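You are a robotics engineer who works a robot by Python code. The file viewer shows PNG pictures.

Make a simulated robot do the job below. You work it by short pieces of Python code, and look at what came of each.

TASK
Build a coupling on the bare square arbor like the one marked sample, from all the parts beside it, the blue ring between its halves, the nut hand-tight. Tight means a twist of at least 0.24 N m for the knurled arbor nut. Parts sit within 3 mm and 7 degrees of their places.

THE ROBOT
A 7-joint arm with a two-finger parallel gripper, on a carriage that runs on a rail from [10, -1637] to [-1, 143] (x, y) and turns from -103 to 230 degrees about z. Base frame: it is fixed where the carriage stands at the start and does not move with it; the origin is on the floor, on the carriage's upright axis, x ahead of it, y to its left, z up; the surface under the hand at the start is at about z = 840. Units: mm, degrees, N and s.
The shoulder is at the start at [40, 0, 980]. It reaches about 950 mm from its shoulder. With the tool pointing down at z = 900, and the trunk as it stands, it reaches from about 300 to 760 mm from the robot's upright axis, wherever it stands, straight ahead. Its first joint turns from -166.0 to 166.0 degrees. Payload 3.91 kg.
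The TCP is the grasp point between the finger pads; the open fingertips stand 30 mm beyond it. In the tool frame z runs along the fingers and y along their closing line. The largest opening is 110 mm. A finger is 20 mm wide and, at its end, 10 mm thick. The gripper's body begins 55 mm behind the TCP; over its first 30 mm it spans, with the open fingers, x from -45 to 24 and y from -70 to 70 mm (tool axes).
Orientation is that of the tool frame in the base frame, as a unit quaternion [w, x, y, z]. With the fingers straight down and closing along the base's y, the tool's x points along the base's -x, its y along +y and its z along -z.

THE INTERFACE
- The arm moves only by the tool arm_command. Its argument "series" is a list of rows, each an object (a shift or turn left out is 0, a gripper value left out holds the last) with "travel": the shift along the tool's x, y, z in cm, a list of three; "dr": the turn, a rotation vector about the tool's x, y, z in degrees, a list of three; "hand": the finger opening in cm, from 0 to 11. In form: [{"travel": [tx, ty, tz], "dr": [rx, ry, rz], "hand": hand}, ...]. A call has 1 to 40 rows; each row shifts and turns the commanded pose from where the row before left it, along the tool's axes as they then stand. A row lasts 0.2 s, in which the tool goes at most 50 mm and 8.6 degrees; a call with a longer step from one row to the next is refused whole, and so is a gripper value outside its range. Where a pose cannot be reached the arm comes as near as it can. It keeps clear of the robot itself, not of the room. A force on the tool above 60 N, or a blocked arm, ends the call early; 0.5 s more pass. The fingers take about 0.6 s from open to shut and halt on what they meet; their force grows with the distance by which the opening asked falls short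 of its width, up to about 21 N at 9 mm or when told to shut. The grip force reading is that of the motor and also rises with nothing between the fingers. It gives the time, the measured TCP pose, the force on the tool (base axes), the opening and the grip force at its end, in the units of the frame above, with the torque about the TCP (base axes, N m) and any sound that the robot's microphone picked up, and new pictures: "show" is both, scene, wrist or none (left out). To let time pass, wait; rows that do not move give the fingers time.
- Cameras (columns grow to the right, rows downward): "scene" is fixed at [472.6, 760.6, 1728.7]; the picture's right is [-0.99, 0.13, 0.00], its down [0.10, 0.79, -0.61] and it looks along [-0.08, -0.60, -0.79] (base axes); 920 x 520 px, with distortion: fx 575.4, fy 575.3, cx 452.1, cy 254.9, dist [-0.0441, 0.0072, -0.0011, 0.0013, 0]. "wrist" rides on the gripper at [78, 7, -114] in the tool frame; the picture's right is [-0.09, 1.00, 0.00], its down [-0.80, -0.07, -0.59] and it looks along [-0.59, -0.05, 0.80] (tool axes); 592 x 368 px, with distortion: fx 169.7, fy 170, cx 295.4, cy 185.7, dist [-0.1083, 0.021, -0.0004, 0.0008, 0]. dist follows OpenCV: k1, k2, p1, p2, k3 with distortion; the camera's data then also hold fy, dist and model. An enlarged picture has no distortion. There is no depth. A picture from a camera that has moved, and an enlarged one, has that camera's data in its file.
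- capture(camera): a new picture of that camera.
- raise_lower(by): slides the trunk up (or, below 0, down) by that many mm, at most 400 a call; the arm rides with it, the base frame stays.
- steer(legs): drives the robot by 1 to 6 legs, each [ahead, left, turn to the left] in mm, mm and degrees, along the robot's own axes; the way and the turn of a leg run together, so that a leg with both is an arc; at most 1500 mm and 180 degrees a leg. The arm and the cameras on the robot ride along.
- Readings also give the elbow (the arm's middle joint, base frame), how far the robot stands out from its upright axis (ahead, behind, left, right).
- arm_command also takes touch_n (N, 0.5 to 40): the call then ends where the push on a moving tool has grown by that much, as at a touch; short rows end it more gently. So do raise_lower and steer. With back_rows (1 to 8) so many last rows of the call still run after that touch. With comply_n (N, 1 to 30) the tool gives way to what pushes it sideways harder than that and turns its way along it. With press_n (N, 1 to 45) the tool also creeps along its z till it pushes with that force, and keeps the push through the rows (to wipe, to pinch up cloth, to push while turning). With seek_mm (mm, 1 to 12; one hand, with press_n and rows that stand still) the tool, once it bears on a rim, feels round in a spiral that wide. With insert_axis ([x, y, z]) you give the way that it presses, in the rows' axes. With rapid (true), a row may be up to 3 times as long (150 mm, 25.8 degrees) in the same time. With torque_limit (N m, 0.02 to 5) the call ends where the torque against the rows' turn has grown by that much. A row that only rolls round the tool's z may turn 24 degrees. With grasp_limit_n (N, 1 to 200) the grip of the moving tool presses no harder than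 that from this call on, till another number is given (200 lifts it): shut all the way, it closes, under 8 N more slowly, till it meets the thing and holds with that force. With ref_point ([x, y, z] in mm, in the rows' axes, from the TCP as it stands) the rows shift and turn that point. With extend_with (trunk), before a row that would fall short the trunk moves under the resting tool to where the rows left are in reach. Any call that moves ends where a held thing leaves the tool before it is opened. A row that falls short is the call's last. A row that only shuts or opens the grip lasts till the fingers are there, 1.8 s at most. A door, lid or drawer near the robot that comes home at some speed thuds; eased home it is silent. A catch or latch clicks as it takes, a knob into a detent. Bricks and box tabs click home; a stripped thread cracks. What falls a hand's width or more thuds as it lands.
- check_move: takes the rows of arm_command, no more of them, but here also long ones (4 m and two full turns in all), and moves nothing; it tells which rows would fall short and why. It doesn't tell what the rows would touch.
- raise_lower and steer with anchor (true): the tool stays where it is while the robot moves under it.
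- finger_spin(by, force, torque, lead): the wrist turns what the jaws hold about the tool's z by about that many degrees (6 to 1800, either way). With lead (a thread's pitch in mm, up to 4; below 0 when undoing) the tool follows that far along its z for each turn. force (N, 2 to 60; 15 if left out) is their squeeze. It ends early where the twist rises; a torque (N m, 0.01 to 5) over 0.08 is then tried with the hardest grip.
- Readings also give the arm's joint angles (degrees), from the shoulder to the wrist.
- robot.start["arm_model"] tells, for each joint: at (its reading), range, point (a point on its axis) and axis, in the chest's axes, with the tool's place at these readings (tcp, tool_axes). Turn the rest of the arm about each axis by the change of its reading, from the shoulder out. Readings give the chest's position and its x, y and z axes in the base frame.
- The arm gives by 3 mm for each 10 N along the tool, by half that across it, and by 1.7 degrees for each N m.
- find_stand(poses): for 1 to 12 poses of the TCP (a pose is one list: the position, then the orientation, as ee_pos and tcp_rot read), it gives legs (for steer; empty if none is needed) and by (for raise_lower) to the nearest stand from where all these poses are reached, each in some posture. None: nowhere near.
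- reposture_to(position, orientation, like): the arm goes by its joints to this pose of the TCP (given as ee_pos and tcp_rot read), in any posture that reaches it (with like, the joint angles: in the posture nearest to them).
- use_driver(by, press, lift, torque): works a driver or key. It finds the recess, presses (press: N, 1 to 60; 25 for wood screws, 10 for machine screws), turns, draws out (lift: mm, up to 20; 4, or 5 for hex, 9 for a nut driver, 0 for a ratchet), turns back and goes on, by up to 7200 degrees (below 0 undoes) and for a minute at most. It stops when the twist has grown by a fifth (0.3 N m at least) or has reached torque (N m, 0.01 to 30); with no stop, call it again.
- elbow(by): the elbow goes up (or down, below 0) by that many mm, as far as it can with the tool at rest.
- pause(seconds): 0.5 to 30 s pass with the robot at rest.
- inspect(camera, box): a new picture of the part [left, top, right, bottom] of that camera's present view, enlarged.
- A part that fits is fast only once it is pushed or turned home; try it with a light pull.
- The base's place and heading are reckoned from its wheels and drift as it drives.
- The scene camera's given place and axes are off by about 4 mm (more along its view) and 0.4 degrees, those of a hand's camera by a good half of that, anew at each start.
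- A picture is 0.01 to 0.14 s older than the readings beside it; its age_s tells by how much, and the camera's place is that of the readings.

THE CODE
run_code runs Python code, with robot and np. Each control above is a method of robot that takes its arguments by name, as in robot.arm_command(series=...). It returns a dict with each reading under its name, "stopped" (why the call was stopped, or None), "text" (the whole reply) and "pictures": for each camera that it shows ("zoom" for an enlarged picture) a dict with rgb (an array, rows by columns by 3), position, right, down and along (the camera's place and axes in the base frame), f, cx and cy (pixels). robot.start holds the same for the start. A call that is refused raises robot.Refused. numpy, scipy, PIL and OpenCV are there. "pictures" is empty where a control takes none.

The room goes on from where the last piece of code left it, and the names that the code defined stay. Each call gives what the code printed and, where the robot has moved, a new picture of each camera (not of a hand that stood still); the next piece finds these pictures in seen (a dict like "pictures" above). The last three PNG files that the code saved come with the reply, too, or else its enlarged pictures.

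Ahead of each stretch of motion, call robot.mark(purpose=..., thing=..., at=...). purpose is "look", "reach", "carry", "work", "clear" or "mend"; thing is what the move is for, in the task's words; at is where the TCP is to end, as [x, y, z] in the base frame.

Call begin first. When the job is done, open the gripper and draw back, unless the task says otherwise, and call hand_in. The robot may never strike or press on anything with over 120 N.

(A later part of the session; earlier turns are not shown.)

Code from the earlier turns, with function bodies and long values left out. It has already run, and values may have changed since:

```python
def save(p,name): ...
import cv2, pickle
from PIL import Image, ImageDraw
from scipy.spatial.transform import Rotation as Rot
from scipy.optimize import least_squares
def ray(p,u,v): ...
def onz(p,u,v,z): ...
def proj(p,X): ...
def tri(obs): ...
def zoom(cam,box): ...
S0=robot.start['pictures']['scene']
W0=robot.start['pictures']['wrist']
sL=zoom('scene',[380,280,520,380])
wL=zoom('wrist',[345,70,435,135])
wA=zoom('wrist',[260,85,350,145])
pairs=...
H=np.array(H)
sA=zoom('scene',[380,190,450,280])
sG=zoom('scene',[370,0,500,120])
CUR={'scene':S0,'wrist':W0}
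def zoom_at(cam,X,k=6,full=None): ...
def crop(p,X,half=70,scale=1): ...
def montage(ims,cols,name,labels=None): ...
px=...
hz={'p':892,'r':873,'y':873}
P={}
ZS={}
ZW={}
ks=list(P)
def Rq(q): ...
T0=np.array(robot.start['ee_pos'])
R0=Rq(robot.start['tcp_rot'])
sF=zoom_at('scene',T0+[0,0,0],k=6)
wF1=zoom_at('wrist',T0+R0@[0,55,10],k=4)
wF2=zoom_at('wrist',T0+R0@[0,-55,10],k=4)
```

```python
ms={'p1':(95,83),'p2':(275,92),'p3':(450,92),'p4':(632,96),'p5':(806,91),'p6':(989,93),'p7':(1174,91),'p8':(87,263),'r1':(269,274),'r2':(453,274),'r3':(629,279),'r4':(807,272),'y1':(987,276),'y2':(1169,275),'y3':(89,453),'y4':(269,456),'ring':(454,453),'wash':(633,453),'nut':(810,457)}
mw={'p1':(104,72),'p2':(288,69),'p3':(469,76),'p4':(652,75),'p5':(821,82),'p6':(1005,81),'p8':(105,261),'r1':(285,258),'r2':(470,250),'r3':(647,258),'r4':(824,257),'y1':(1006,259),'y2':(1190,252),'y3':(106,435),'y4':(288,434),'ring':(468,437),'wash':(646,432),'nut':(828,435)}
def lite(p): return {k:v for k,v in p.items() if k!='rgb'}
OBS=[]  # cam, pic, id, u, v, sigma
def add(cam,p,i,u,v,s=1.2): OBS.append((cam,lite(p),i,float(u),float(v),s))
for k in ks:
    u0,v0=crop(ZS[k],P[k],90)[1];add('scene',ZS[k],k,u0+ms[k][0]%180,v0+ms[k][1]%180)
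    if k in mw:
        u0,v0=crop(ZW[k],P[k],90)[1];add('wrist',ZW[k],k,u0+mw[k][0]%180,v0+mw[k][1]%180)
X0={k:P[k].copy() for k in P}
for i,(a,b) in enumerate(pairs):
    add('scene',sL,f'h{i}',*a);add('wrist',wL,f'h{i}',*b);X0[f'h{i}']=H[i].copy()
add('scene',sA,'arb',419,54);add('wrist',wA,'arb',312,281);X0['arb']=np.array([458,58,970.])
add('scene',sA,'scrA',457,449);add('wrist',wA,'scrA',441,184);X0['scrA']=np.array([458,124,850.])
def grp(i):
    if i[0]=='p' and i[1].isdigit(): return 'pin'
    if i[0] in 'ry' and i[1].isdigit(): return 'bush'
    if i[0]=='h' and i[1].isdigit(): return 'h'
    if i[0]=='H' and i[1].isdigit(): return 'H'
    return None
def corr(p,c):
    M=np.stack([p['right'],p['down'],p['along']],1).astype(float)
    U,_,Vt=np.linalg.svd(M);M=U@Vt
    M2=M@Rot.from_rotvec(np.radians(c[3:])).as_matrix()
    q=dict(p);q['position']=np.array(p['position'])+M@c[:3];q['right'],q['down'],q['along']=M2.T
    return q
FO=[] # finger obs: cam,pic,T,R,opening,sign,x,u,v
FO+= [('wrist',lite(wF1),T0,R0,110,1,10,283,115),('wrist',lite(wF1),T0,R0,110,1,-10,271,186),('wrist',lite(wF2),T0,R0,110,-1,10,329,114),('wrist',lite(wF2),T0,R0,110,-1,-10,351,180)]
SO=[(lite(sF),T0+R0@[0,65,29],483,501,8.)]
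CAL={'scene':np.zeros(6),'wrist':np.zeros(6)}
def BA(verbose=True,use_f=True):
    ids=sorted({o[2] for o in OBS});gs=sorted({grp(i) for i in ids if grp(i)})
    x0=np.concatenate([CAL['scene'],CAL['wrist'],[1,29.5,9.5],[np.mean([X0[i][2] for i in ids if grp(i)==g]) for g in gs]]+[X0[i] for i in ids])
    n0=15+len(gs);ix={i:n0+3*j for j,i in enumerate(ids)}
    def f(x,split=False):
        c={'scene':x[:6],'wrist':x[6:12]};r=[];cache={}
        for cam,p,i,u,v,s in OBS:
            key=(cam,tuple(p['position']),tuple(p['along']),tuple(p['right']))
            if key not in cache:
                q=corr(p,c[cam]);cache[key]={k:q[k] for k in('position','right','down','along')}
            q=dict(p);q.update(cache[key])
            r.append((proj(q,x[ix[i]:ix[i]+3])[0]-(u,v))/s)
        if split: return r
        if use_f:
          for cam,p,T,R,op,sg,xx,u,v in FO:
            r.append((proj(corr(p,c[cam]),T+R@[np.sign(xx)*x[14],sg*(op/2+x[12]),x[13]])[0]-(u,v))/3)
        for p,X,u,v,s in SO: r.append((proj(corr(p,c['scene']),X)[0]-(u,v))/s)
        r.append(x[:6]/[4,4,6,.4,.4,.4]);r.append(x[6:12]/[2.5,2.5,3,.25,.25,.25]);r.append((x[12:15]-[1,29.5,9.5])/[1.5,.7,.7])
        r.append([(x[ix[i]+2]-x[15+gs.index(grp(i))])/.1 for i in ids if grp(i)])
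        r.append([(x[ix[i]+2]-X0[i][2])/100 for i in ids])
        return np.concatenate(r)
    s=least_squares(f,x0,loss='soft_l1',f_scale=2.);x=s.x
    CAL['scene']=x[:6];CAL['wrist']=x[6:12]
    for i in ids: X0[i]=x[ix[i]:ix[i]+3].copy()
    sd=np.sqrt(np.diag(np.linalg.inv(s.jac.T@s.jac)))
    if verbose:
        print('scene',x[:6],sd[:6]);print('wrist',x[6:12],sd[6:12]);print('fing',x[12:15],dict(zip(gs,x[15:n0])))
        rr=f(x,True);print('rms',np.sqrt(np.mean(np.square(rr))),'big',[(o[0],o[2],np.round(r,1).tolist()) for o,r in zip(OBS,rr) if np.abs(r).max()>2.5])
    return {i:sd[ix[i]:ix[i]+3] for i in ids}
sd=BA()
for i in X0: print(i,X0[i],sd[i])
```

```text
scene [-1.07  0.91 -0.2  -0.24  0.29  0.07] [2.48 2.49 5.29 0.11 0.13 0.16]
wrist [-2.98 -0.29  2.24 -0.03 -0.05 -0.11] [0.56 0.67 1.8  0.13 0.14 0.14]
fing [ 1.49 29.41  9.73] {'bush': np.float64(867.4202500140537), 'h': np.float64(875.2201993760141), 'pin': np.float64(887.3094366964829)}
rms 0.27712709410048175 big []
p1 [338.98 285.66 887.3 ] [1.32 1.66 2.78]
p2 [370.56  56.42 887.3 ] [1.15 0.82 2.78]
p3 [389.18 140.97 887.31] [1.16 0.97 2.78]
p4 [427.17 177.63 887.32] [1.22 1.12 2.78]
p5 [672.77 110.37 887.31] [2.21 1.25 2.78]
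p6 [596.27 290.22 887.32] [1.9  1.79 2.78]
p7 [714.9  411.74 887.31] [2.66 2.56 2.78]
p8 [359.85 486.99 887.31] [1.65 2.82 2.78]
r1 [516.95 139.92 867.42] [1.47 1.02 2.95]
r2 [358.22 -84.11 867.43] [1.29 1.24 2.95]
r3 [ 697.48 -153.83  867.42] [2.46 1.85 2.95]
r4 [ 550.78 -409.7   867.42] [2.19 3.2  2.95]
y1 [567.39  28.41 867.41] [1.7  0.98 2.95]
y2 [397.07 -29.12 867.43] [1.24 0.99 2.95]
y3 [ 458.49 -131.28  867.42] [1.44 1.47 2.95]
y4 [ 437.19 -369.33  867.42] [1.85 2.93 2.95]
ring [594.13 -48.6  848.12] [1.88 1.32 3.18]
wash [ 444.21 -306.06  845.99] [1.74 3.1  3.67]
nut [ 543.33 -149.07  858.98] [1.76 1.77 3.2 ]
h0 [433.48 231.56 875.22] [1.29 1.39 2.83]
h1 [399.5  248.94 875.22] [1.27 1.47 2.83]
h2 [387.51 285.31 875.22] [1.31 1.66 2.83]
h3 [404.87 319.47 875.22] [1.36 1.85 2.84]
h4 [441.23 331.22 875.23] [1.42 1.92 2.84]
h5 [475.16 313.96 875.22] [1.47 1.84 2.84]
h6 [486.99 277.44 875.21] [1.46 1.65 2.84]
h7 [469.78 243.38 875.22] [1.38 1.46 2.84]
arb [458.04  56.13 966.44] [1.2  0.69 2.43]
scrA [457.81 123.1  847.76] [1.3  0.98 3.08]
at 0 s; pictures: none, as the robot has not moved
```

```python
AM=robot.start['arm_model'];AX=np.array(AM['axis']);PT=np.array(AM['point']);Q0=np.array(AM['at']);RG=np.array(AM['range'])
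def fk(q,chest=np.array([0.8,0.3,979.5]),Rc=np.eye(3),pts=False):
    R=np.eye(3);t=np.zeros(3);L=[]
    for a,p,d in zip(AX,PT,np.radians(np.array(q)-Q0)):
        L.append(Rc@(R@p+t)+chest)
        r=Rot.from_rotvec(a/np.linalg.norm(a)*d).as_matrix()
        t=t+R@(p-r@p);R=R@r
    out=(Rc@(R@np.array(AM['tcp'])+t)+chest, Rc@R@np.array(AM['tool_axes']).T)
    return out+(np.array(L),) if pts else out
def ik(T,R,q0,chest,w=0.02):
    def f(q):
        t,r=fk(q,chest);return np.concatenate([t-T,Rot.from_matrix(r.T@R).as_rotvec()*300,(q-q0)*w])
    s=least_squares(f,np.clip(q0,RG[:,0]+1,RG[:,1]-1),bounds=(RG[:,0],RG[:,1]));return s.x,np.linalg.norm(s.fun[:6])
def quat(R):
    q=Rot.from_matrix(R).as_quat();return [float(q[3]),*map(float,q[:3])]
def Rz(a): return Rot.from_euler('z',a,degrees=True).as_matrix()
def Ry(a): return Rot.from_euler('y',a,degrees=True).as_matrix()
def Rx(a): return Rot.from_euler('x',a,degrees=True).as_matrix()
RD=np.diag([-1.,1,-1])
def down(a): return Rz(a)@RD
A1=np.array([[0,1,0],[0,0,1],[1,0,0.]]).T;A2=np.array([[0,-1,0],[0,0,-1],[1,0,0.]]).T
pk=[np.array(v,float) for v in ([320,285,869],[362,281,869],[362,281,1010],[383,56,1010],[383,56,896],[340,56,896])]
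for A in (A1,A2):
    r=robot.find_stand(poses=[list(map(float,t))+quat(A) for t in pk]);print(r['text'])
for yc in (-200,-300,-400):
  for A,j7 in((A1,90),(A2,-90)):
    print('yc',yc)
    q=np.array([-70,10,0,100,-70,70,j7*0.])
    for t in pk:
        q,e=ik(t,A,q,np.array([0,yc,979.5]));print(t,q.round(0),round(e,1),fk(q,np.array([0,yc,979.5]),pts=True)[2][3])
```

```text
legs: [[1.3, -219.0, 0.0]]
by: 0.0
legs: []
by: -400.0
yc -200
[320. 285. 869.] [ -87.   52.   -8.  107.  -95.   82. -111.] 0.0 [  59.94  120.29 1186.54]
[362. 281. 869.] [ -84.   52.  -10.  106.  -98.   78. -111.] 0.0 [  79.84  120.13 1183.89]
[ 362.  281. 1010.] [ -85.   35.  -11.  108.  -98.   77. -126.] 0.0 [  69.76   45.45 1270.57]
[ 383.   56. 1010.] [ -78.   16.  -17.  145. -116.   77. -105.] 0.0 [  80.44  -68.19 1335.65]
[383.  56. 896.] [ -75.   39.  -14.  144. -116.   83.  -85.] 0.0 [ 118.1    54.93 1252.93]
[340.  56. 896.] [ -79.   38.  -10.  147. -109.   86.  -84.] 0.0 [  95.31   57.85 1255.73]
yc -200
[320. 285. 869.] [-84.  51.  -3. 107. -97.  84.  68.] 0.0 [  75.86  118.1  1187.77]
[362. 281. 869.] [ -81.   52.   -6.  106. -100.   81.   69.] 0.0 [  95.45  116.72 1185.57]
[ 362.  281. 1010.] [-81.  34.  -6. 108. -99.  79.  54.] 0.0 [  82.4    42.3  1271.63]
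[ 383.   56. 1010.] [ -73.   15.  -12.  145. -116.   78.   74.] 0.0 [  87.2   -71.92 1336.17]
[383.  56. 896.] [ -71.   38.  -10.  144. -117.   85.   94.] 0.0 [ 131.09   48.5  1254.82]
[340.  56. 896.] [ -76.   38.   -6.  147. -109.   88.   95.] 0.0 [ 109.07   53.12 1257.  ]
yc -300
[320. 285. 869.] [ -87.   60.   -7.   84.  -91.   81. -126.] 0.0 [  60.12   47.53 1136.57]
[362. 281. 869.] [ -84.   60.   -9.   83.  -94.   78. -125.] 0.0 [  80.16   46.89 1134.11]
[ 362.  281. 1010.] [ -85.   46.   -9.   86.  -93.   77. -138.] 0.0 [  73.9    -3.47 1217.77]
[ 383.   56. 1010.] [ -80.   24.  -13.  130. -107.   76. -114.] 0.0 [  79.44 -116.87 1312.31]
[383.  56. 896.] [ -79.   41.  -11.  128. -108.   79.  -98.] 0.0 [ 100.37  -26.98 1239.62]
[340.  56. 896.] [ -83.   41.   -9.  131. -103.   82.  -98.] 0.0 [  79.72  -27.25 1243.85]
yc -300
[320. 285. 869.] [-87.  60.  -6.  84. -92.  82.  54.] 0.0 [  63.89   47.12 1136.95]
[362. 281. 869.] [-84.  60.  -8.  83. -94.  79.  55.] 0.0 [  83.86   46.23 1134.58]
[ 362.  281. 1010.] [-84.  46.  -8.  86. -94.  78.  42.] 0.0 [  77.28   -4.17 1218.13]
[ 383.   56. 1010.] [ -79.   24.  -12.  130. -108.   76.   66.] 0.0 [  82.1  -117.94 1312.56]
[383.  56. 896.] [ -78.   41.  -10.  128. -108.   80.   82.] 0.0 [ 104.15  -28.34 1240.14]
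[340.  56. 896.] [ -82.   40.   -8.  131. -103.   83.   82.] 0.0 [  83.62  -28.22 1244.23]
yc -400
[320. 285. 869.] [ -87.   74.   -7.   52.  -88.   82. -144.] 0.0 [  65.45  -25.28 1048.7 ]
[362. 281. 869.] [ -84.   74.   -8.   51.  -89.   79. -144.] 0.0 [  86.66  -26.82 1045.91]
[ 362.  281. 1010.] [ -84.   61.   -8.   55.  -88.   78. -154.] 0.0 [  83.05  -52.04 1130.89]
[ 383.   56. 1010.] [ -82.   33.  -11.  112. -101.   75. -123.] 0.0 [  79.72 -165.82 1278.56]
[383.  56. 896.] [ -81.   47.  -10.  111. -102.   77. -110.] 0.0 [  92.04 -100.58 1210.78]
[340.  56. 896.] [ -85.   46.   -8.  113.  -98.   81. -110.] 0.0 [  72.19 -101.62 1215.69]
yc -400
[320. 285. 869.] [-87.  74.  -9.  52. -86.  81.  36.] 0.0 [  62.2   -24.99 1048.23]
[362. 281. 869.] [-84.  74. -10.  51. -87.  78.  36.] 0.0 [  83.5   -26.35 1045.42]
[ 362.  281. 1010.] [-85.  61. -10.  55. -87.  77.  26.] 0.0 [  79.81  -51.45 1130.43]
[ 383.   56. 1010.] [ -83.   33.  -13.  112. -100.   75.   57.] 0.0 [  75.33 -164.47 1278.04]
[383.  56. 896.] [ -83.   47.  -12.  111. -101.   76.   70.] 0.0 [  86.74  -99.12 1210.02]
[340.  56. 896.] [-86.  46. -10. 113. -97.  80.  70.] 0.0 [  66.75 -100.61 1215.08]
at 0 s; pictures: scene, wrist
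```

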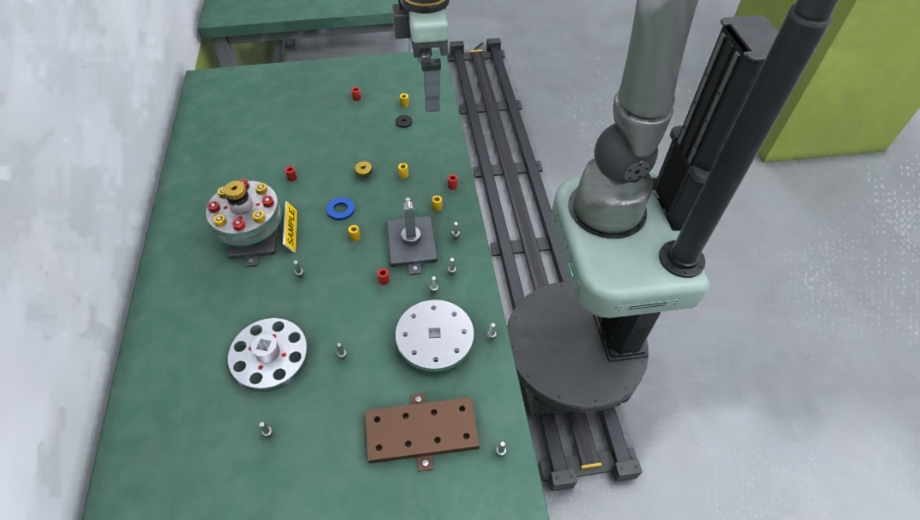

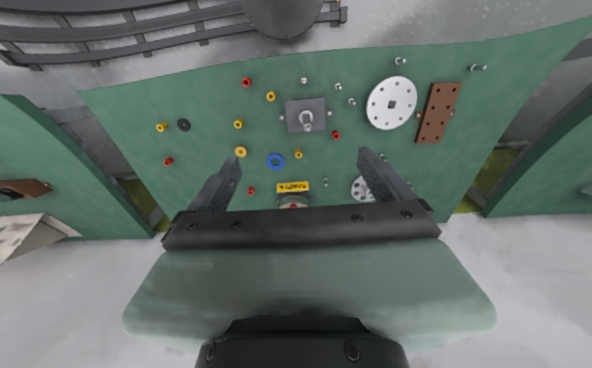

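```python
def C(p,cam): return corr(p,CAL[cam])
def circ(c,r,n=60,R=np.eye(3)):
    a=np.linspace(0,2*np.pi,n+1);return np.array(c)+np.stack([r*np.cos(a),r*np.sin(a),0*a],1)@R.T
def overlay(p,cam,curves,center=None,half=100,scale=3,name=None,corrected=True):
    q=C(p,cam) if corrected else p
    if center is None: im=Image.fromarray(p['rgb']).copy();u0=v0=0;im=im.resize((im.size[0]*scale,im.size[1]*scale),Image.BICUBIC)
    else: im,(u0,v0)=crop(q,center,half,scale)
    d=ImageDraw.Draw(im)
    for cv in curves:
        uv=(proj(q,cv)-(u0,v0)+.5)*scale-.5
        if len(uv)==1: d.ellipse([*(uv[0]-2),*(uv[0]+2)],fill=(255,0,255))
        else: d.line([tuple(x) for x in uv],fill=(255,0,255),width=1)
    if name: im.save(name)
    return im
ims=[]
for k,p,cam in (('p2',ZS['p2'],'scene'),('p5',ZS['p5'],'scene'),('p5',ZW['p5'],'wrist'),('p8',ZW['p8'],'wrist')):
    t=X0[k];f=lambda dz,r:circ(t+[0,0,dz],r)
    ims.append(overlay(p,cam,[f(0,3.3),f(-30,8),f(-36,8),f(-47,3.5)],t-[0,0,23],half=80,scale=3))
montage(ims,2,'m.png')

def rows_from(poses,T,R,hands=None):
    rows=[]
    for i,(t,r) in enumerate(poses):
        row={'travel':list(map(float,R.T@(t-T)/10)),'dr':list(map(float,np.degrees(Rot.from_matrix(R.T@r).as_rotvec())))}
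        if hands is not None and hands[i] is not None: row['hand']=float(hands[i]/10)
        rows.append(row);T,R=t,r
    return rows
def plan(T,R,wps,Rend=None,v=42,w=7.5,blend=40,hand=None,hspan=(0,1),h0=None,rspan=(0,1),vend=None,nmin=1):
    pts=[np.array(T,float)]+[np.array(p,float) for p in wps]
    L=[pts[0]]
    for i in range(1,len(pts)-1):
        a,b,c=pts[i-1],pts[i],pts[i+1];bl=blend[i-1] if np.ndim(blend) else blend
        la,lc=np.linalg.norm(b-a),np.linalg.norm(c-b)
        p0=b+(a-b)/la*min(bl,la*(.5 if i>1 else .8));p2=b+(c-b)/lc*min(bl,lc*(.5 if i<len(pts)-2 else .8))
        for s in np.linspace(0,1,20): L.append((1-s)**2*p0+2*s*(1-s)*b+s*s*p2)
    L.append(pts[-1]);L=np.array(L);S=np.r_[0,np.cumsum(np.linalg.norm(np.diff(L,axis=0),axis=1))];tot=S[-1]
    Rend=R if Rend is None else Rend
    rv=Rot.from_matrix(R.T@Rend).as_rotvec();ang=np.degrees(np.linalg.norm(rv))
    for n in range(nmin,200):
        k=np.arange(n)+.5;ramp=min(2.5,n/2);sp=np.minimum(np.minimum(k,n-k)/ramp,1);u=np.cumsum(sp)/sp.sum()
        ur=np.clip((np.r_[0,u]-rspan[0])/(rspan[1]-rspan[0]),0,1)
        if np.diff(np.r_[0,u]).max()*tot<=v and np.diff(ur).max()*ang<=w: break
    poses=[(np.array([np.interp(s*tot,S,L[:,j]) for j in range(3)]) if tot>1e-6 else pts[-1],R@Rot.from_rotvec(rv*a).as_matrix()) for s,a in zip(u,ur[1:])]
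    hands=None
    if hand is not None: hands=[hand if s>=hspan[0] else None for s in u]
    return poses,hands
ST={'r':robot.start}
def state(r=None):
    r=r or ST['r'];return np.array(r['ee_pos'],float),Rq(r['tcp_rot'])
def rep(r):
    T,R=state(r);print('t',r['clock'],'T',T,'yaw %.2f'%np.degrees(np.arctan2(-R[1,0],-R[0,0])),'z',R[:,2].round(3),'F',r['contact_force'],'M',r['moment'],'op',r['opening'],'gf',r['gripper_force'],'q',r['joint angles'],'STOP' if r['stopped'] else '',r['stopped'] or '')
    ex=[l for l in r['text'].split('\n') if l.split(':')[0] not in robot.start]
    if ex: print('  ',ex)
def cmd(rows,**kw):
    r=robot.arm_command(series=rows,**kw);ST['r']=r;rep(r);return r
def go(wps,Rend=None,check=False,opts=None,**kw):
    T,R=state();poses,hands=plan(T,R,wps,Rend,**kw);rows=rows_from(poses,T,R,hands)
    if check: print(len(rows),robot.check_move(series=rows)['text']);return
    return cmd(rows,**(opts or {}))
go([[370.6,56.4,1030],[370.6,56.4,950]],down(30),hand=26,rspan=(0,.8),check=True)
```

```text
10 every row is in reach
at 0 s; pictures: scene, wrist, m.png
```

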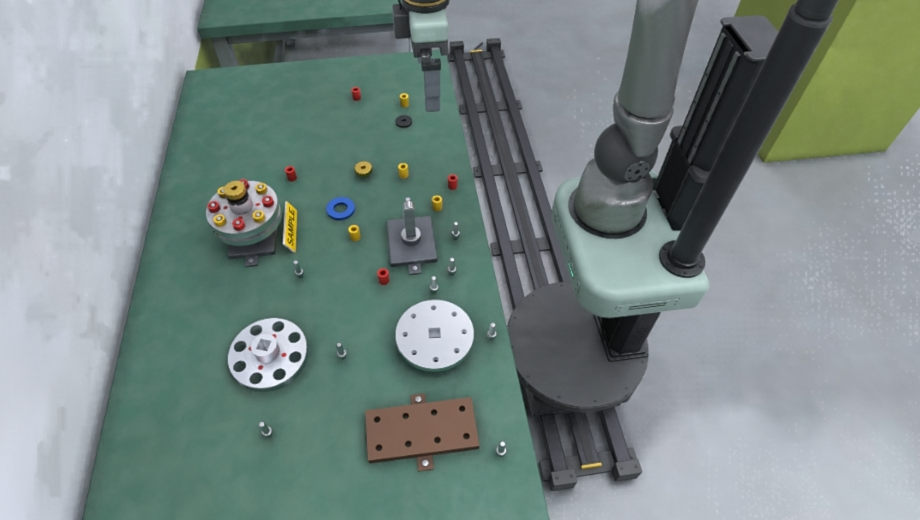

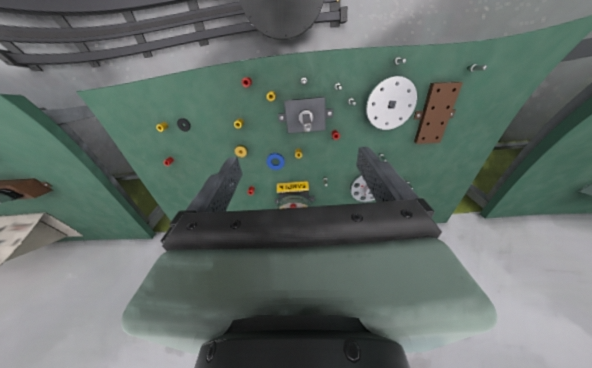

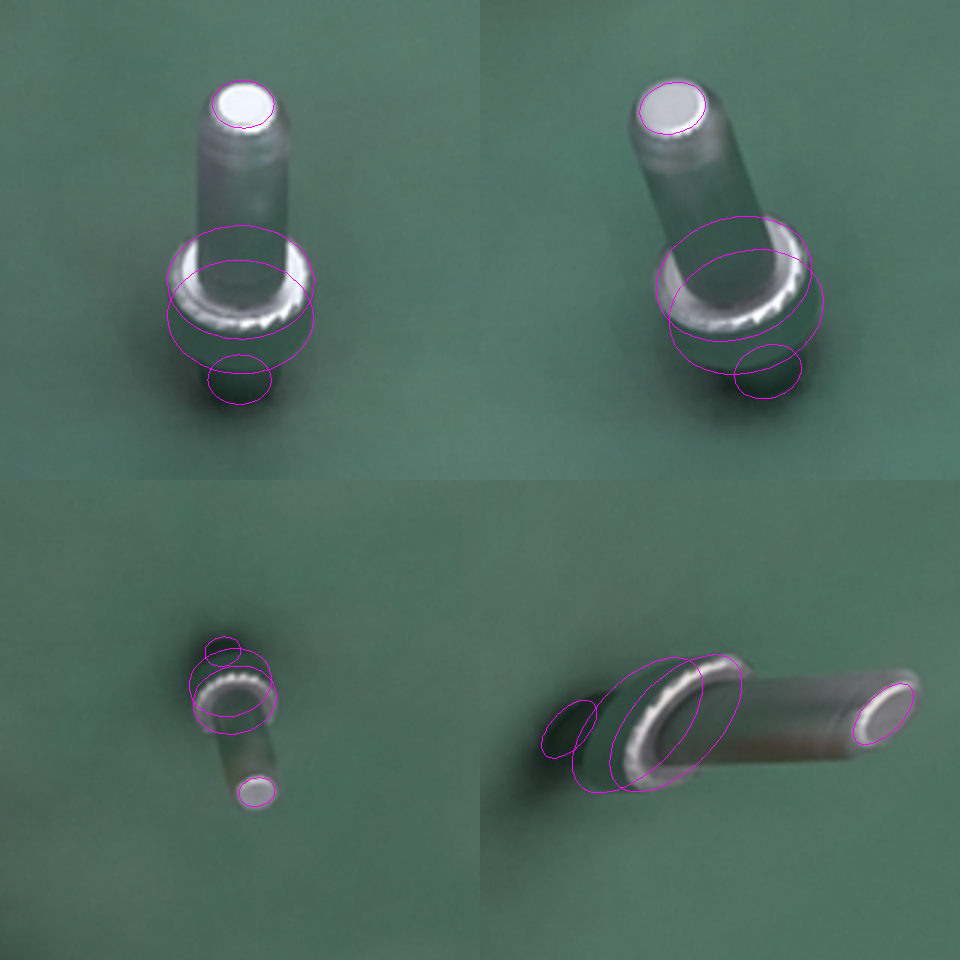

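```python
robot.mark(purpose='reach',thing='pin',at=[370.6,56.4,893])
r=go([[370.6,56.4,1030],[370.6,56.4,945]],down(30),hand=26,rspan=(0,.8))
def look(cam='wrist'):
    CUR[cam]=robot.capture(camera=cam)['pictures'][cam];return CUR[cam]
def vis(cam,ids,half=60,scale=1,cols=7,name='v.png',k=6):
    p=look(cam);q=C(p,cam);h,w=p['rgb'].shape[:2];V=[];ims=[]
    for i in ids:
        X=X0[i];d=X-q['position']
        if d@q['along']/np.linalg.norm(d)<.45: continue
        u,v=proj(q,X)[0]
        if not(8<u<w-8 and 8<v<h-8): continue
        z=zoom_at(cam,X,k=k,full=q);im,o=crop(C(z,cam),X,half,scale);V.append((i,z,o));ims.append(im)
    montage(ims,cols,name,[v[0] for v in V]);return {'cam':cam,'V':V,'half':half,'scale':scale,'cols':cols}
V1=vis('wrist',list(X0),half=80,cols=7)
```

```text
t 2.5 T [369.   56.6 945.1] yaw 30.13 z [-0. -0. -1.] F [-0.2, 1.3, -0.8] M [-0.04, -0.02, -0.03] op 25.9 gf 0.1 q [-8.5, 0.4, 1.2, 131.0, 0.0, 48.7, -20.6]  
   ["joints allow a turn about the tool's z of: [190.0, -150.0]"]
at 2 s; pictures: scene, wrist, v.png
```

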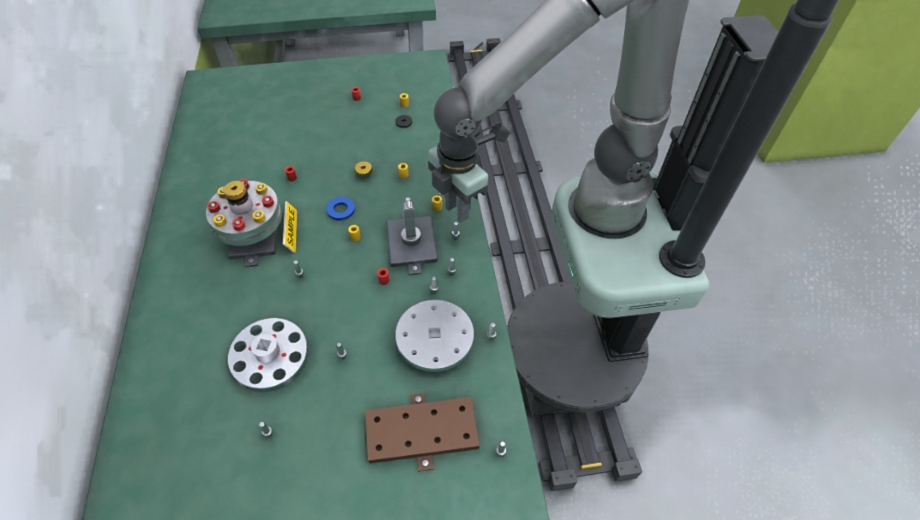

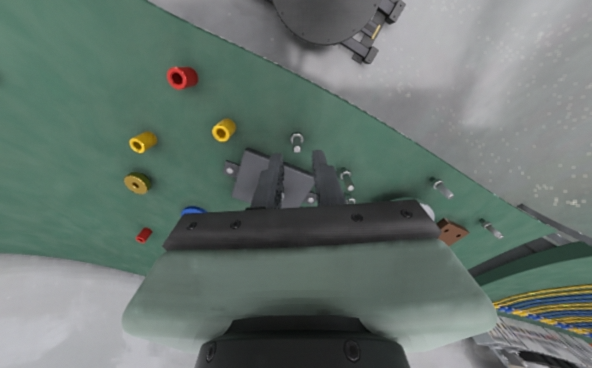

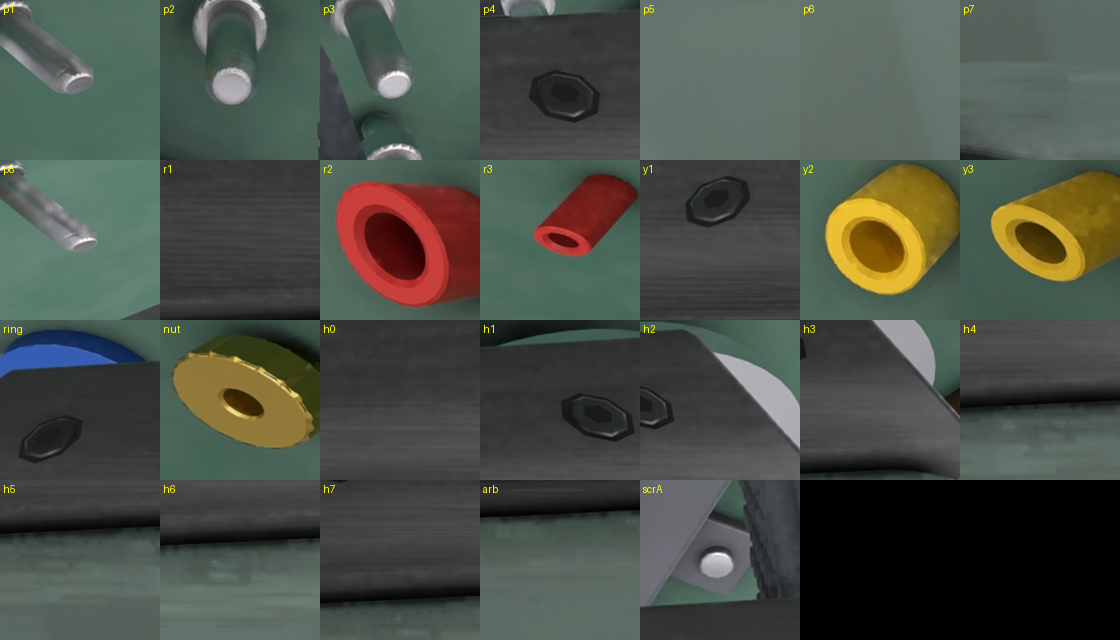

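```python
from scipy.ndimage import map_coordinates, gaussian_filter
def rect(p,cam,X,half,res=0.05,R=np.eye(3),q=None):
    q=q or C(p,cam);g=np.arange(-half,half+1e-6,res);xx,yy=np.meshgrid(g,g)
    uv=proj(q,np.array(X)+np.stack([xx.ravel(),yy.ravel(),0*xx.ravel()],1)@R.T).astype(np.float32)
    return cv2.remap(p['rgb'],uv[:,0].reshape(xx.shape),uv[:,1].reshape(xx.shape),cv2.INTER_CUBIC),g
def fitc(p,cam,X,r,search=2.,sign=0,rtol=.4,R=np.eye(3),arc=None,q=None):
    # centre of a circle in the plane through X, by its edge
    q=q or C(p,cam);im=gaussian_filter(p['rgb'].astype(float),(.7,.7,0));X=np.array(X,float)
    a=np.radians(np.linspace(*(arc or (0,360)),90,endpoint=False));e=np.stack([np.cos(a),np.sin(a),0*a],1)@R.T
    pxmm=np.linalg.norm(X-q['position'])/q['f']
    def samp(Pt):
        uv=proj(q,Pt.reshape(-1,3));return np.stack([map_coordinates(im[...,c],[uv[:,1],uv[:,0]],order=1,mode='nearest') for c in range(3)],-1).reshape(Pt.shape[:-1]+(3,))
    def grad(Pi,Po):
        g=samp(Pi)-samp(Po)
        return np.linalg.norm(g,axis=-1) if sign==0 else np.maximum(sign*g.mean(-1),0)*1.7
    d=max(.2,1.0*pxmm);st=max(.15,search/12);gx=np.arange(-search,search+1e-6,st)
    off=np.stack([*[m.ravel() for m in np.meshgrid(gx,gx)],np.zeros(len(gx)**2)],1)@R.T
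    best=None
    for rr in (np.arange(r-rtol,r+rtol+1e-6,.2) if rtol else [r]):
        sc=np.sqrt(grad(X+off[:,None]+e*(rr-d),X+off[:,None]+e*(rr+d))).mean(1);j=sc.argmax()
        if best is None or sc[j]>best[0]: best=(sc[j],X+off[j],rr)
    _,c,rr=best
    for it in range(2):
        t=np.linspace(-1,1,21)*max(.35,1.5*pxmm);g=grad(c+e[:,None]*(rr+t-d)[None,:,None],c+e[:,None]*(rr+t+d)[None,:,None])
        w=np.maximum(g-.7*g.max(1,keepdims=True),0)+1e-9;tt=(w*t).sum(1)/w.sum(1);wt=np.minimum(g.max(1)/(np.median(g.max(1))+1e-9),1)
        s=least_squares(lambda x:np.r_[wt*(x[0]*np.cos(a)+x[1]*np.sin(a)+x[2]-tt),(x[2]*(.3 if rtol else 30))],[0,0,0],loss='cauchy',f_scale=.06)
        c=c+R@[s.x[0],s.x[1],0];rr+=s.x[2]
    return c,rr,best[0]**2
def spec(i):
    g=grp(i)
    if g=='pin': return dict(r=3.5,sign=1,rtol=.4)
    if g=='bush': return dict(r=9.8,sign=0,rtol=.4)
    if g=='h': return dict(r=5,sign=-1,rtol=.4)
    if g=='H': return dict(r=10.8,sign=-1,rtol=.4)
    return {'arb':dict(r=3.3,sign=1,rtol=.6),'scrA':dict(r=3.8,sign=1,rtol=.6),'ring':dict(r=27,sign=0,rtol=1),'wash':dict(r=18,sign=0,rtol=1),'nut':dict(r=5.2,sign=0,rtol=.8)}[i]
def auto(cam,items,search=2.5,name='v.png',cols=7):
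    out=[];ims=[]
    for i,z in items:
        sp=spec(i);c,rr,sc=fitc(z,cam,X0[i],search=search,**sp)
        hf=sp['r']*1.25+2;im,g=rect(z,cam,c,hf,hf/80);im=Image.fromarray(im);d=ImageDraw.Draw(im);k=80/hf
        for a in np.radians(np.arange(0,360,15)): d.point([(80+rr*k*np.cos(a),80+rr*k*np.sin(a))],fill=(255,0,255));d.ellipse([79+rr*k*np.cos(a),79+rr*k*np.sin(a),81+rr*k*np.cos(a),81+rr*k*np.sin(a)],fill=(255,0,255))
        ims.append(im);out.append((cam,z,i,c));print(i,(c-X0[i])[:2],'r %.2f sc %.0f'%(rr,sc),end=' | ')
    print()
    if ims: montage(ims,min(cols,len(ims)),name,[o[2] for o in out])
    return out
def accept(out,skip=(),s=.8):
    for cam,z,i,c in out:
        if i not in skip: add(cam,z,i,*proj(C(z,cam),c)[0],s)
o1=auto('wrist',[(i,z) for i,z,o in V1['V'] if i in('p1','p2','p3','p8','r2','r3','y2','y3','nut','scrA')],name='a.png')
o2=auto('scene',[(k,ZS[k]) for k in ks]+[(f'h{i}',sL) for i in range(8)]+[('arb',sA),('scrA',sA)],search=1.2,name='b.png',cols=8)
o3=auto('wrist',[(k,ZW[k]) for k in mw]+[(f'h{i}',wL) for i in range(8)]+[('arb',wA),('scrA',wA)],search=1.2,name='c.png',cols=8)
```

```text
p1 [1.03 0.64] r 3.80 sc 48 | p2 [ 1.69 -0.86] r 3.58 sc 82 | p3 [ 1.61 -0.33] r 3.58 sc 85 | p8 [-0.45 -0.89] r 2.82 sc 41 | r2 [ 1.67 -1.24] r 10.08 sc 73 | r3 [0.39 0.35] r 10.40 sc 66 | y2 [ 1.98 -0.55] r 10.10 sc 88 | y3 [ 1.33 -0.56] r 10.09 sc 98 | nut [0.86 0.56] r 5.20 sc 99 | scrA [ 1.77 -0.1 ] r 4.63 sc 78 | 
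p1 [-0.03  0.06] r 3.45 sc 99 | p2 [0.04 0.57] r 3.39 sc 118 | p3 [0.14 0.34] r 3.45 sc 116 | p4 [-0.01 -0.05] r 3.48 sc 113 | p5 [0.   0.01] r 3.51 sc 106 | p6 [ 0.29 -0.13] r 3.51 sc 105 | p7 [0.13 0.11] r 3.51 sc 118 | p8 [ 0.09 -0.1 ] r 3.43 sc 124 | r1 [0.28 0.06] r 10.11 sc 60 | r2 [0.01 0.  ] r 10.12 sc 55 | r3 [0.39 0.04] r 10.14 sc 58 | r4 [0.31 0.16] r 10.17 sc 57 | y1 [-0.02  0.06] r 10.14 sc 96 | y2 [0.52 0.57] r 10.12 sc 91 | y3 [0.   0.09] r 10.14 sc 89 | y4 [-0.    0.22] r 10.16 sc 92 | ring [ 0.59 -0.39] r 28.64 sc 25 | wash [-0.15  0.51] r 19.64 sc 17 | nut [-0.19  0.72] r 5.29 sc 90 | h0 [0.09 0.06] r 4.89 sc 96 | h1 [ 0.03 -0.05] r 4.90 sc 109 | h2 [ 0.12 -0.12] r 4.89 sc 97 | h3 [ 0.03 -0.21] r 4.86 sc 112 | h4 [-0.01 -0.08] r 4.85 sc 107 | h5 [ 0.13 -0.1 ] r 4.86 sc 80 | h6 [0.19 0.1 ] r 4.88 sc 71 | h7 [0.12 0.12] r 4.89 sc 81 | arb [-0.02 -0.45] r 3.97 sc 113 | scrA [-0.02 -0.24] r 4.48 sc 125 | 
p1 [-0.23 -0.24] r 3.38 sc 147 | p2 [ 0.04 -0.17] r 3.28 sc 188 | p3 [ 0.13 -0.1 ] r 3.38 sc 175 | p4 [-0.1  -0.25] r 3.51 sc 145 | p5 [ 0.   -0.17] r 3.71 sc 69 | p6 [ 0.13 -0.08] r 3.40 sc 104 | p8 [0.02 0.4 ] r 3.75 sc 79 | r1 [0.53 0.  ] r 10.07 sc 67 | r2 [ 0.22 -0.94] r 10.04 sc 78 | r3 [ 0.85 -0.33] r 10.13 sc 56 | r4 [ 0.67 -0.83] r 10.11 sc 80 | y1 [ 0.22 -0.24] r 10.10 sc 97 | y2 [ 0.77 -0.15] r 10.09 sc 122 | y3 [ 0.26 -0.56] r 10.11 sc 106 | y4 [ 0.55 -1.06] r 10.06 sc 124 | ring [ 0.86 -0.45] r 28.70 sc 41 | wash [ 0.24 -0.74] r 19.88 sc 23 | nut [0.45 0.07] r 5.98 sc 106 | h0 [ 0.18 -0.19] r 4.74 sc 200 | h1 [ 0.02 -0.24] r 4.77 sc 200 | h2 [ 0.11 -0.28] r 4.80 sc 156 | h3 [ 0.   -0.35] r 4.81 sc 139 | h4 [-0.09 -0.19] r 4.85 sc 142 | h5 [ 0.07 -0.23] r 4.82 sc 152 | h6 [ 0.13 -0.05] r 4.83 sc 163 | h7 [ 0.13 -0.08] r 4.78 sc 193 | arb [ 0.59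 -0.07] r 3.96 sc 108 | scrA [ 0.18 -0.  ] r 4.41 sc 151 |
at 2 s; pictures: a.png, b.png, c.png
```

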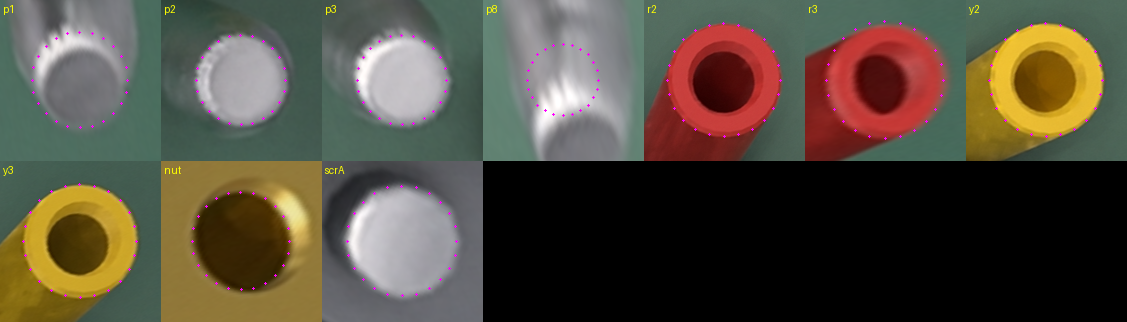

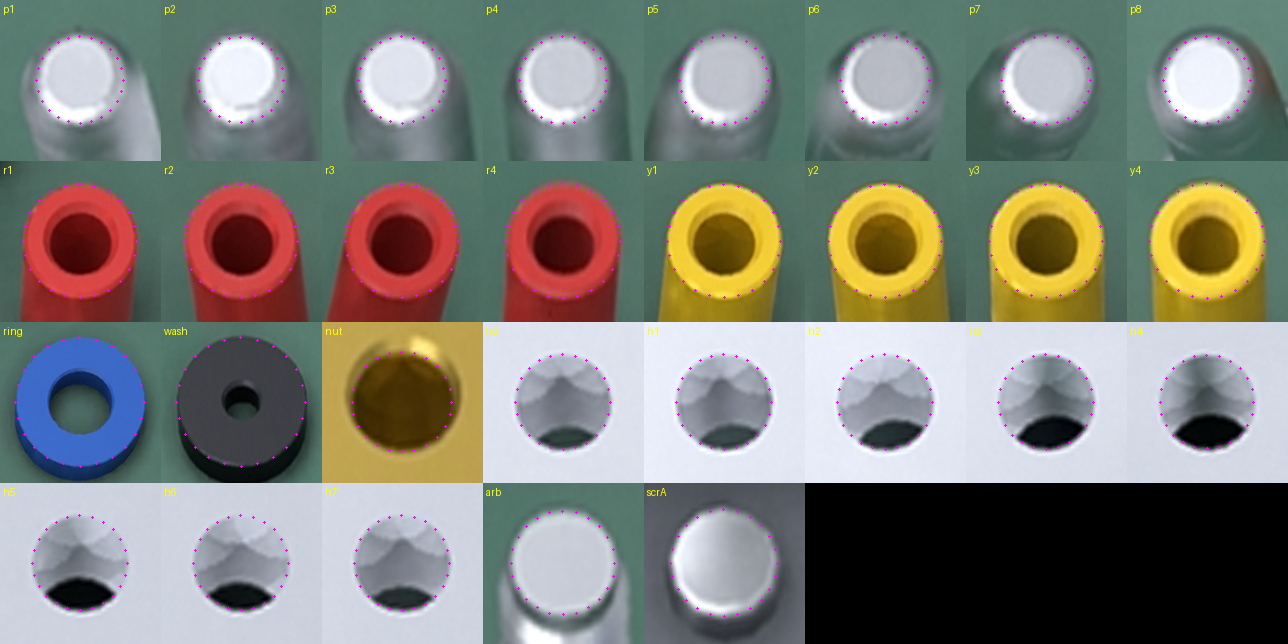

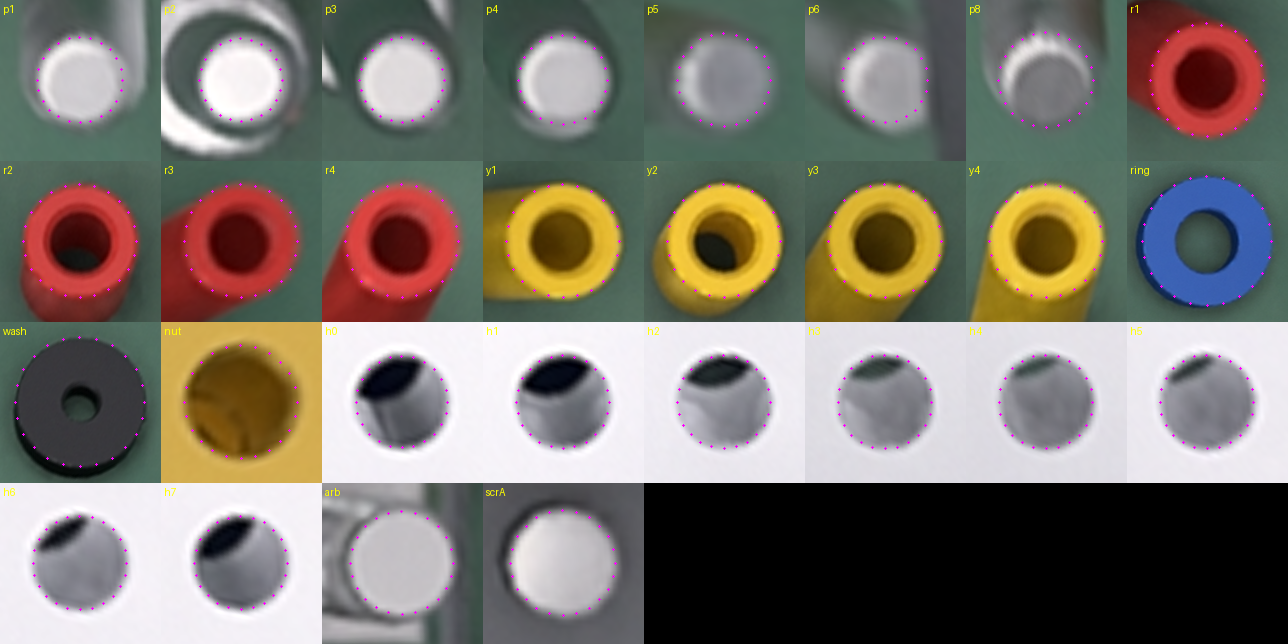

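```python
OBS[:]=[o for o in OBS if o[2]=='nut']
accept(o1,skip=('p8','p1','nut','r3'),s=1.2);accept(o2,skip=('nut',));accept(o3,skip=('nut','p8'))
accept([o for o in o1 if o[2] in('p1','r3')],s=3)
sd=BA()
for i in ('p1','p2','arb','h1','h3','scrA'): print(i,X0[i],sd[i])
T,R=state()
zf=zoom_at('wrist',T+R@[0,0,28],k=6)
def fingers(T,R,op,e=1.5):
    return [np.array([T+R@[10,s*(op/2+e),0],T+R@[10,s*(op/2+e),29.5],T+R@[-10,s*(op/2+e),29.5],T+R@[-10,s*(op/2+e),0]]) for s in(1,-1)]
overlay(zf,'wrist',fingers(T,R,25.9)+[circ(X0['p2'],3.5),circ(X0['p2']-[0,0,29],8),circ(X0['p2']-[0,0,36],8)],scale=2,name='a.png')
look('scene');zs=zoom_at('scene',T+[0,0,-25])
overlay(zs,'scene',fingers(T,R,25.9)+[circ(X0['p2'],3.5)],center=T+[0,0,-25],half=150,scale=3,name='b.png')
```

```text
scene [-1.97  1.98 -0.76 -0.15  0.27  0.1 ] [2.32 1.37 1.71 0.08 0.11 0.15]
wrist [-2.3  -0.88  1.82 -0.24 -0.16 -0.08] [0.53 0.57 1.31 0.05 0.13 0.13]
fing [ 1.62 29.43  9.76] {'bush': np.float64(867.9960518055901), 'h': np.float64(875.5104498025624), 'pin': np.float64(887.7418014725199)}
rms 0.2963941656257496 big []
p1 [340.13 285.33 887.73] [0.93 0.63 1.33]
p2 [371.76  56.06 887.73] [0.63 0.48 1.33]
arb [459.11  55.99 967.78] [0.71 0.53 1.43]
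h1 [400.73 248.45 875.51] [0.88 0.62 1.34]
h3 [406.15 318.83 875.51] [1.02 0.68 1.34]
scrA [459.01 122.84 849.04] [0.74 0.6  1.4 ]
at 2 s; pictures: a.png, b.png
```

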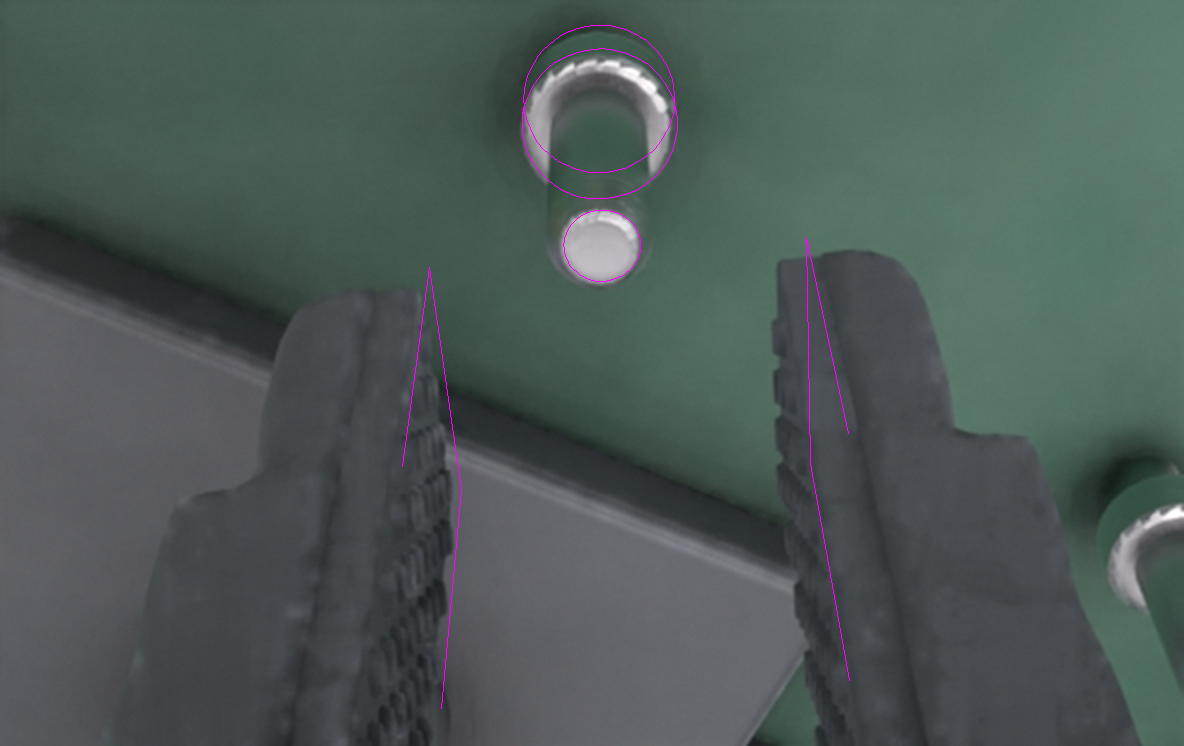

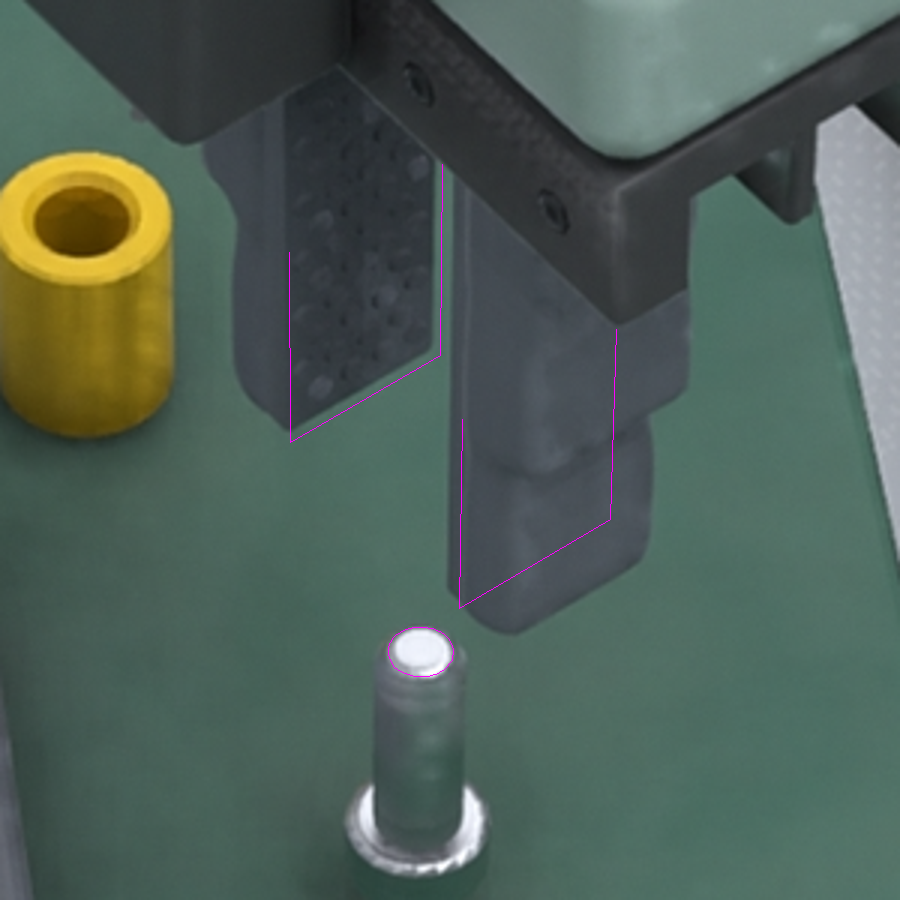

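```python
FO+=[('wrist',lite(zf),T,R,25.9,1,10,390,130),('wrist',lite(zf),T,R,25.9,-1,10,210,145.5)]*2
u0,v0=crop(C(zs,'scene'),T+[0,0,-25],150,3)[1]
FO+=[('scene',lite(zs),T,R,25.9,-1,-10,u0+292/3,v0+430/3),('scene',lite(zs),T,R,25.9,-1,10,u0+432/3,v0+348/3),('scene',lite(zs),T,R,25.9,1,-10,u0+448/3,v0+590/3)]*2
sd=BA()
for i in ('p1','p2','arb','h1','h3','scrA'): print(i,X0[i],sd[i])
for cam,p,T_,R_,op,sg,xx,u,v in FO[:6]+FO[8:11]:
    o,d=ray(C(p,cam),u,v);o=R_.T@(o-T_);d=R_.T@d
    print(cam,op,sg,xx,(o+d*(29-o[2])/d[2]))
```

```text
scene [-1.51  3.64 -0.03 -0.12  0.29  0.1 ] [2.24 1.3  1.67 0.07 0.11 0.15]
wrist [-1.02 -1.42  2.34 -0.16 -0.22 -0.11] [0.37 0.5  0.75 0.04 0.13 0.12]
fing [ 0.9  29.22  9.25] {'bush': np.float64(867.1916416297396), 'h': np.float64(874.5838693360924), 'pin': np.float64(886.8327255593323)}
rms 0.24266925157870037 big []
p1 [339.47 286.02 886.82] [0.77 0.41 0.82]
p2 [371.01  56.83 886.82] [0.29 0.29 0.82]
arb [458.4   56.86 967.04] [0.34 0.44 0.91]
h1 [400.03 249.13 874.59] [0.67 0.43 0.86]
h3 [405.47 319.48 874.58] [0.86 0.48 0.86]
scrA [458.22 123.5  848.11] [0.41 0.46 0.87]
wrist 110 1 10 [10.64 57.87 29.  ]
wrist 110 1 -10 [-8.74 57.47 29.  ]
wrist 110 -1 10 [ 10.6 -54.6  29. ]
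wrist 110 -1 -10 [ -8.96 -54.57  29.  ]
wrist 25.9 1 10 [ 9.17 13.45 29.  ]
wrist 25.9 -1 10 [  8.96 -14.13  29.  ]
scene 25.9 -1 -10 [ -9.28 -13.62  29.  ]
scene 25.9 -1 10 [  9.48 -13.75  29.  ]
scene 25.9 1 -10 [-9.92 13.83 29.  ]
at 2 s; pictures: none, as the robot has not moved
```

```python
r=go([[371.0,56.8,915],[371.0,56.8,894.5]],down(30),v=20,blend=10)
T,R=state();look()
z=zoom_at('wrist',T+R@[0,0,28],k=6)
o=auto('wrist',[('p2',z)],name='v.png')
print(R.T@(o[0][3]-T))
overlay(z,'wrist',fingers(T,R,25.9,.9)+[circ(X0['p2'],3.5),circ(X0['p2']-[0,0,29],8),circ(X0['p2']-[0,0,36],8)],scale=2,name='a.png');
```

```text
t 3.8 T [372.9  56.6 894.6] yaw 29.55 z [ 0.  0. -1.] F [-0.8, 0.1, -0.1] M [0.0, -0.02, -0.01] op 25.9 gf 0.0 q [-8.5, 6.4, 1.2, 134.1, -0.2, 39.6, -19.8]  
   ["joints allow a turn about the tool's z of: [200.0, -150.0]"]
p2 [-0.76 -0.52] r 3.67 sc 66 | 
[2.45 1.06 7.78]
at 4 s; pictures: scene, wrist, v.png, a.png
```

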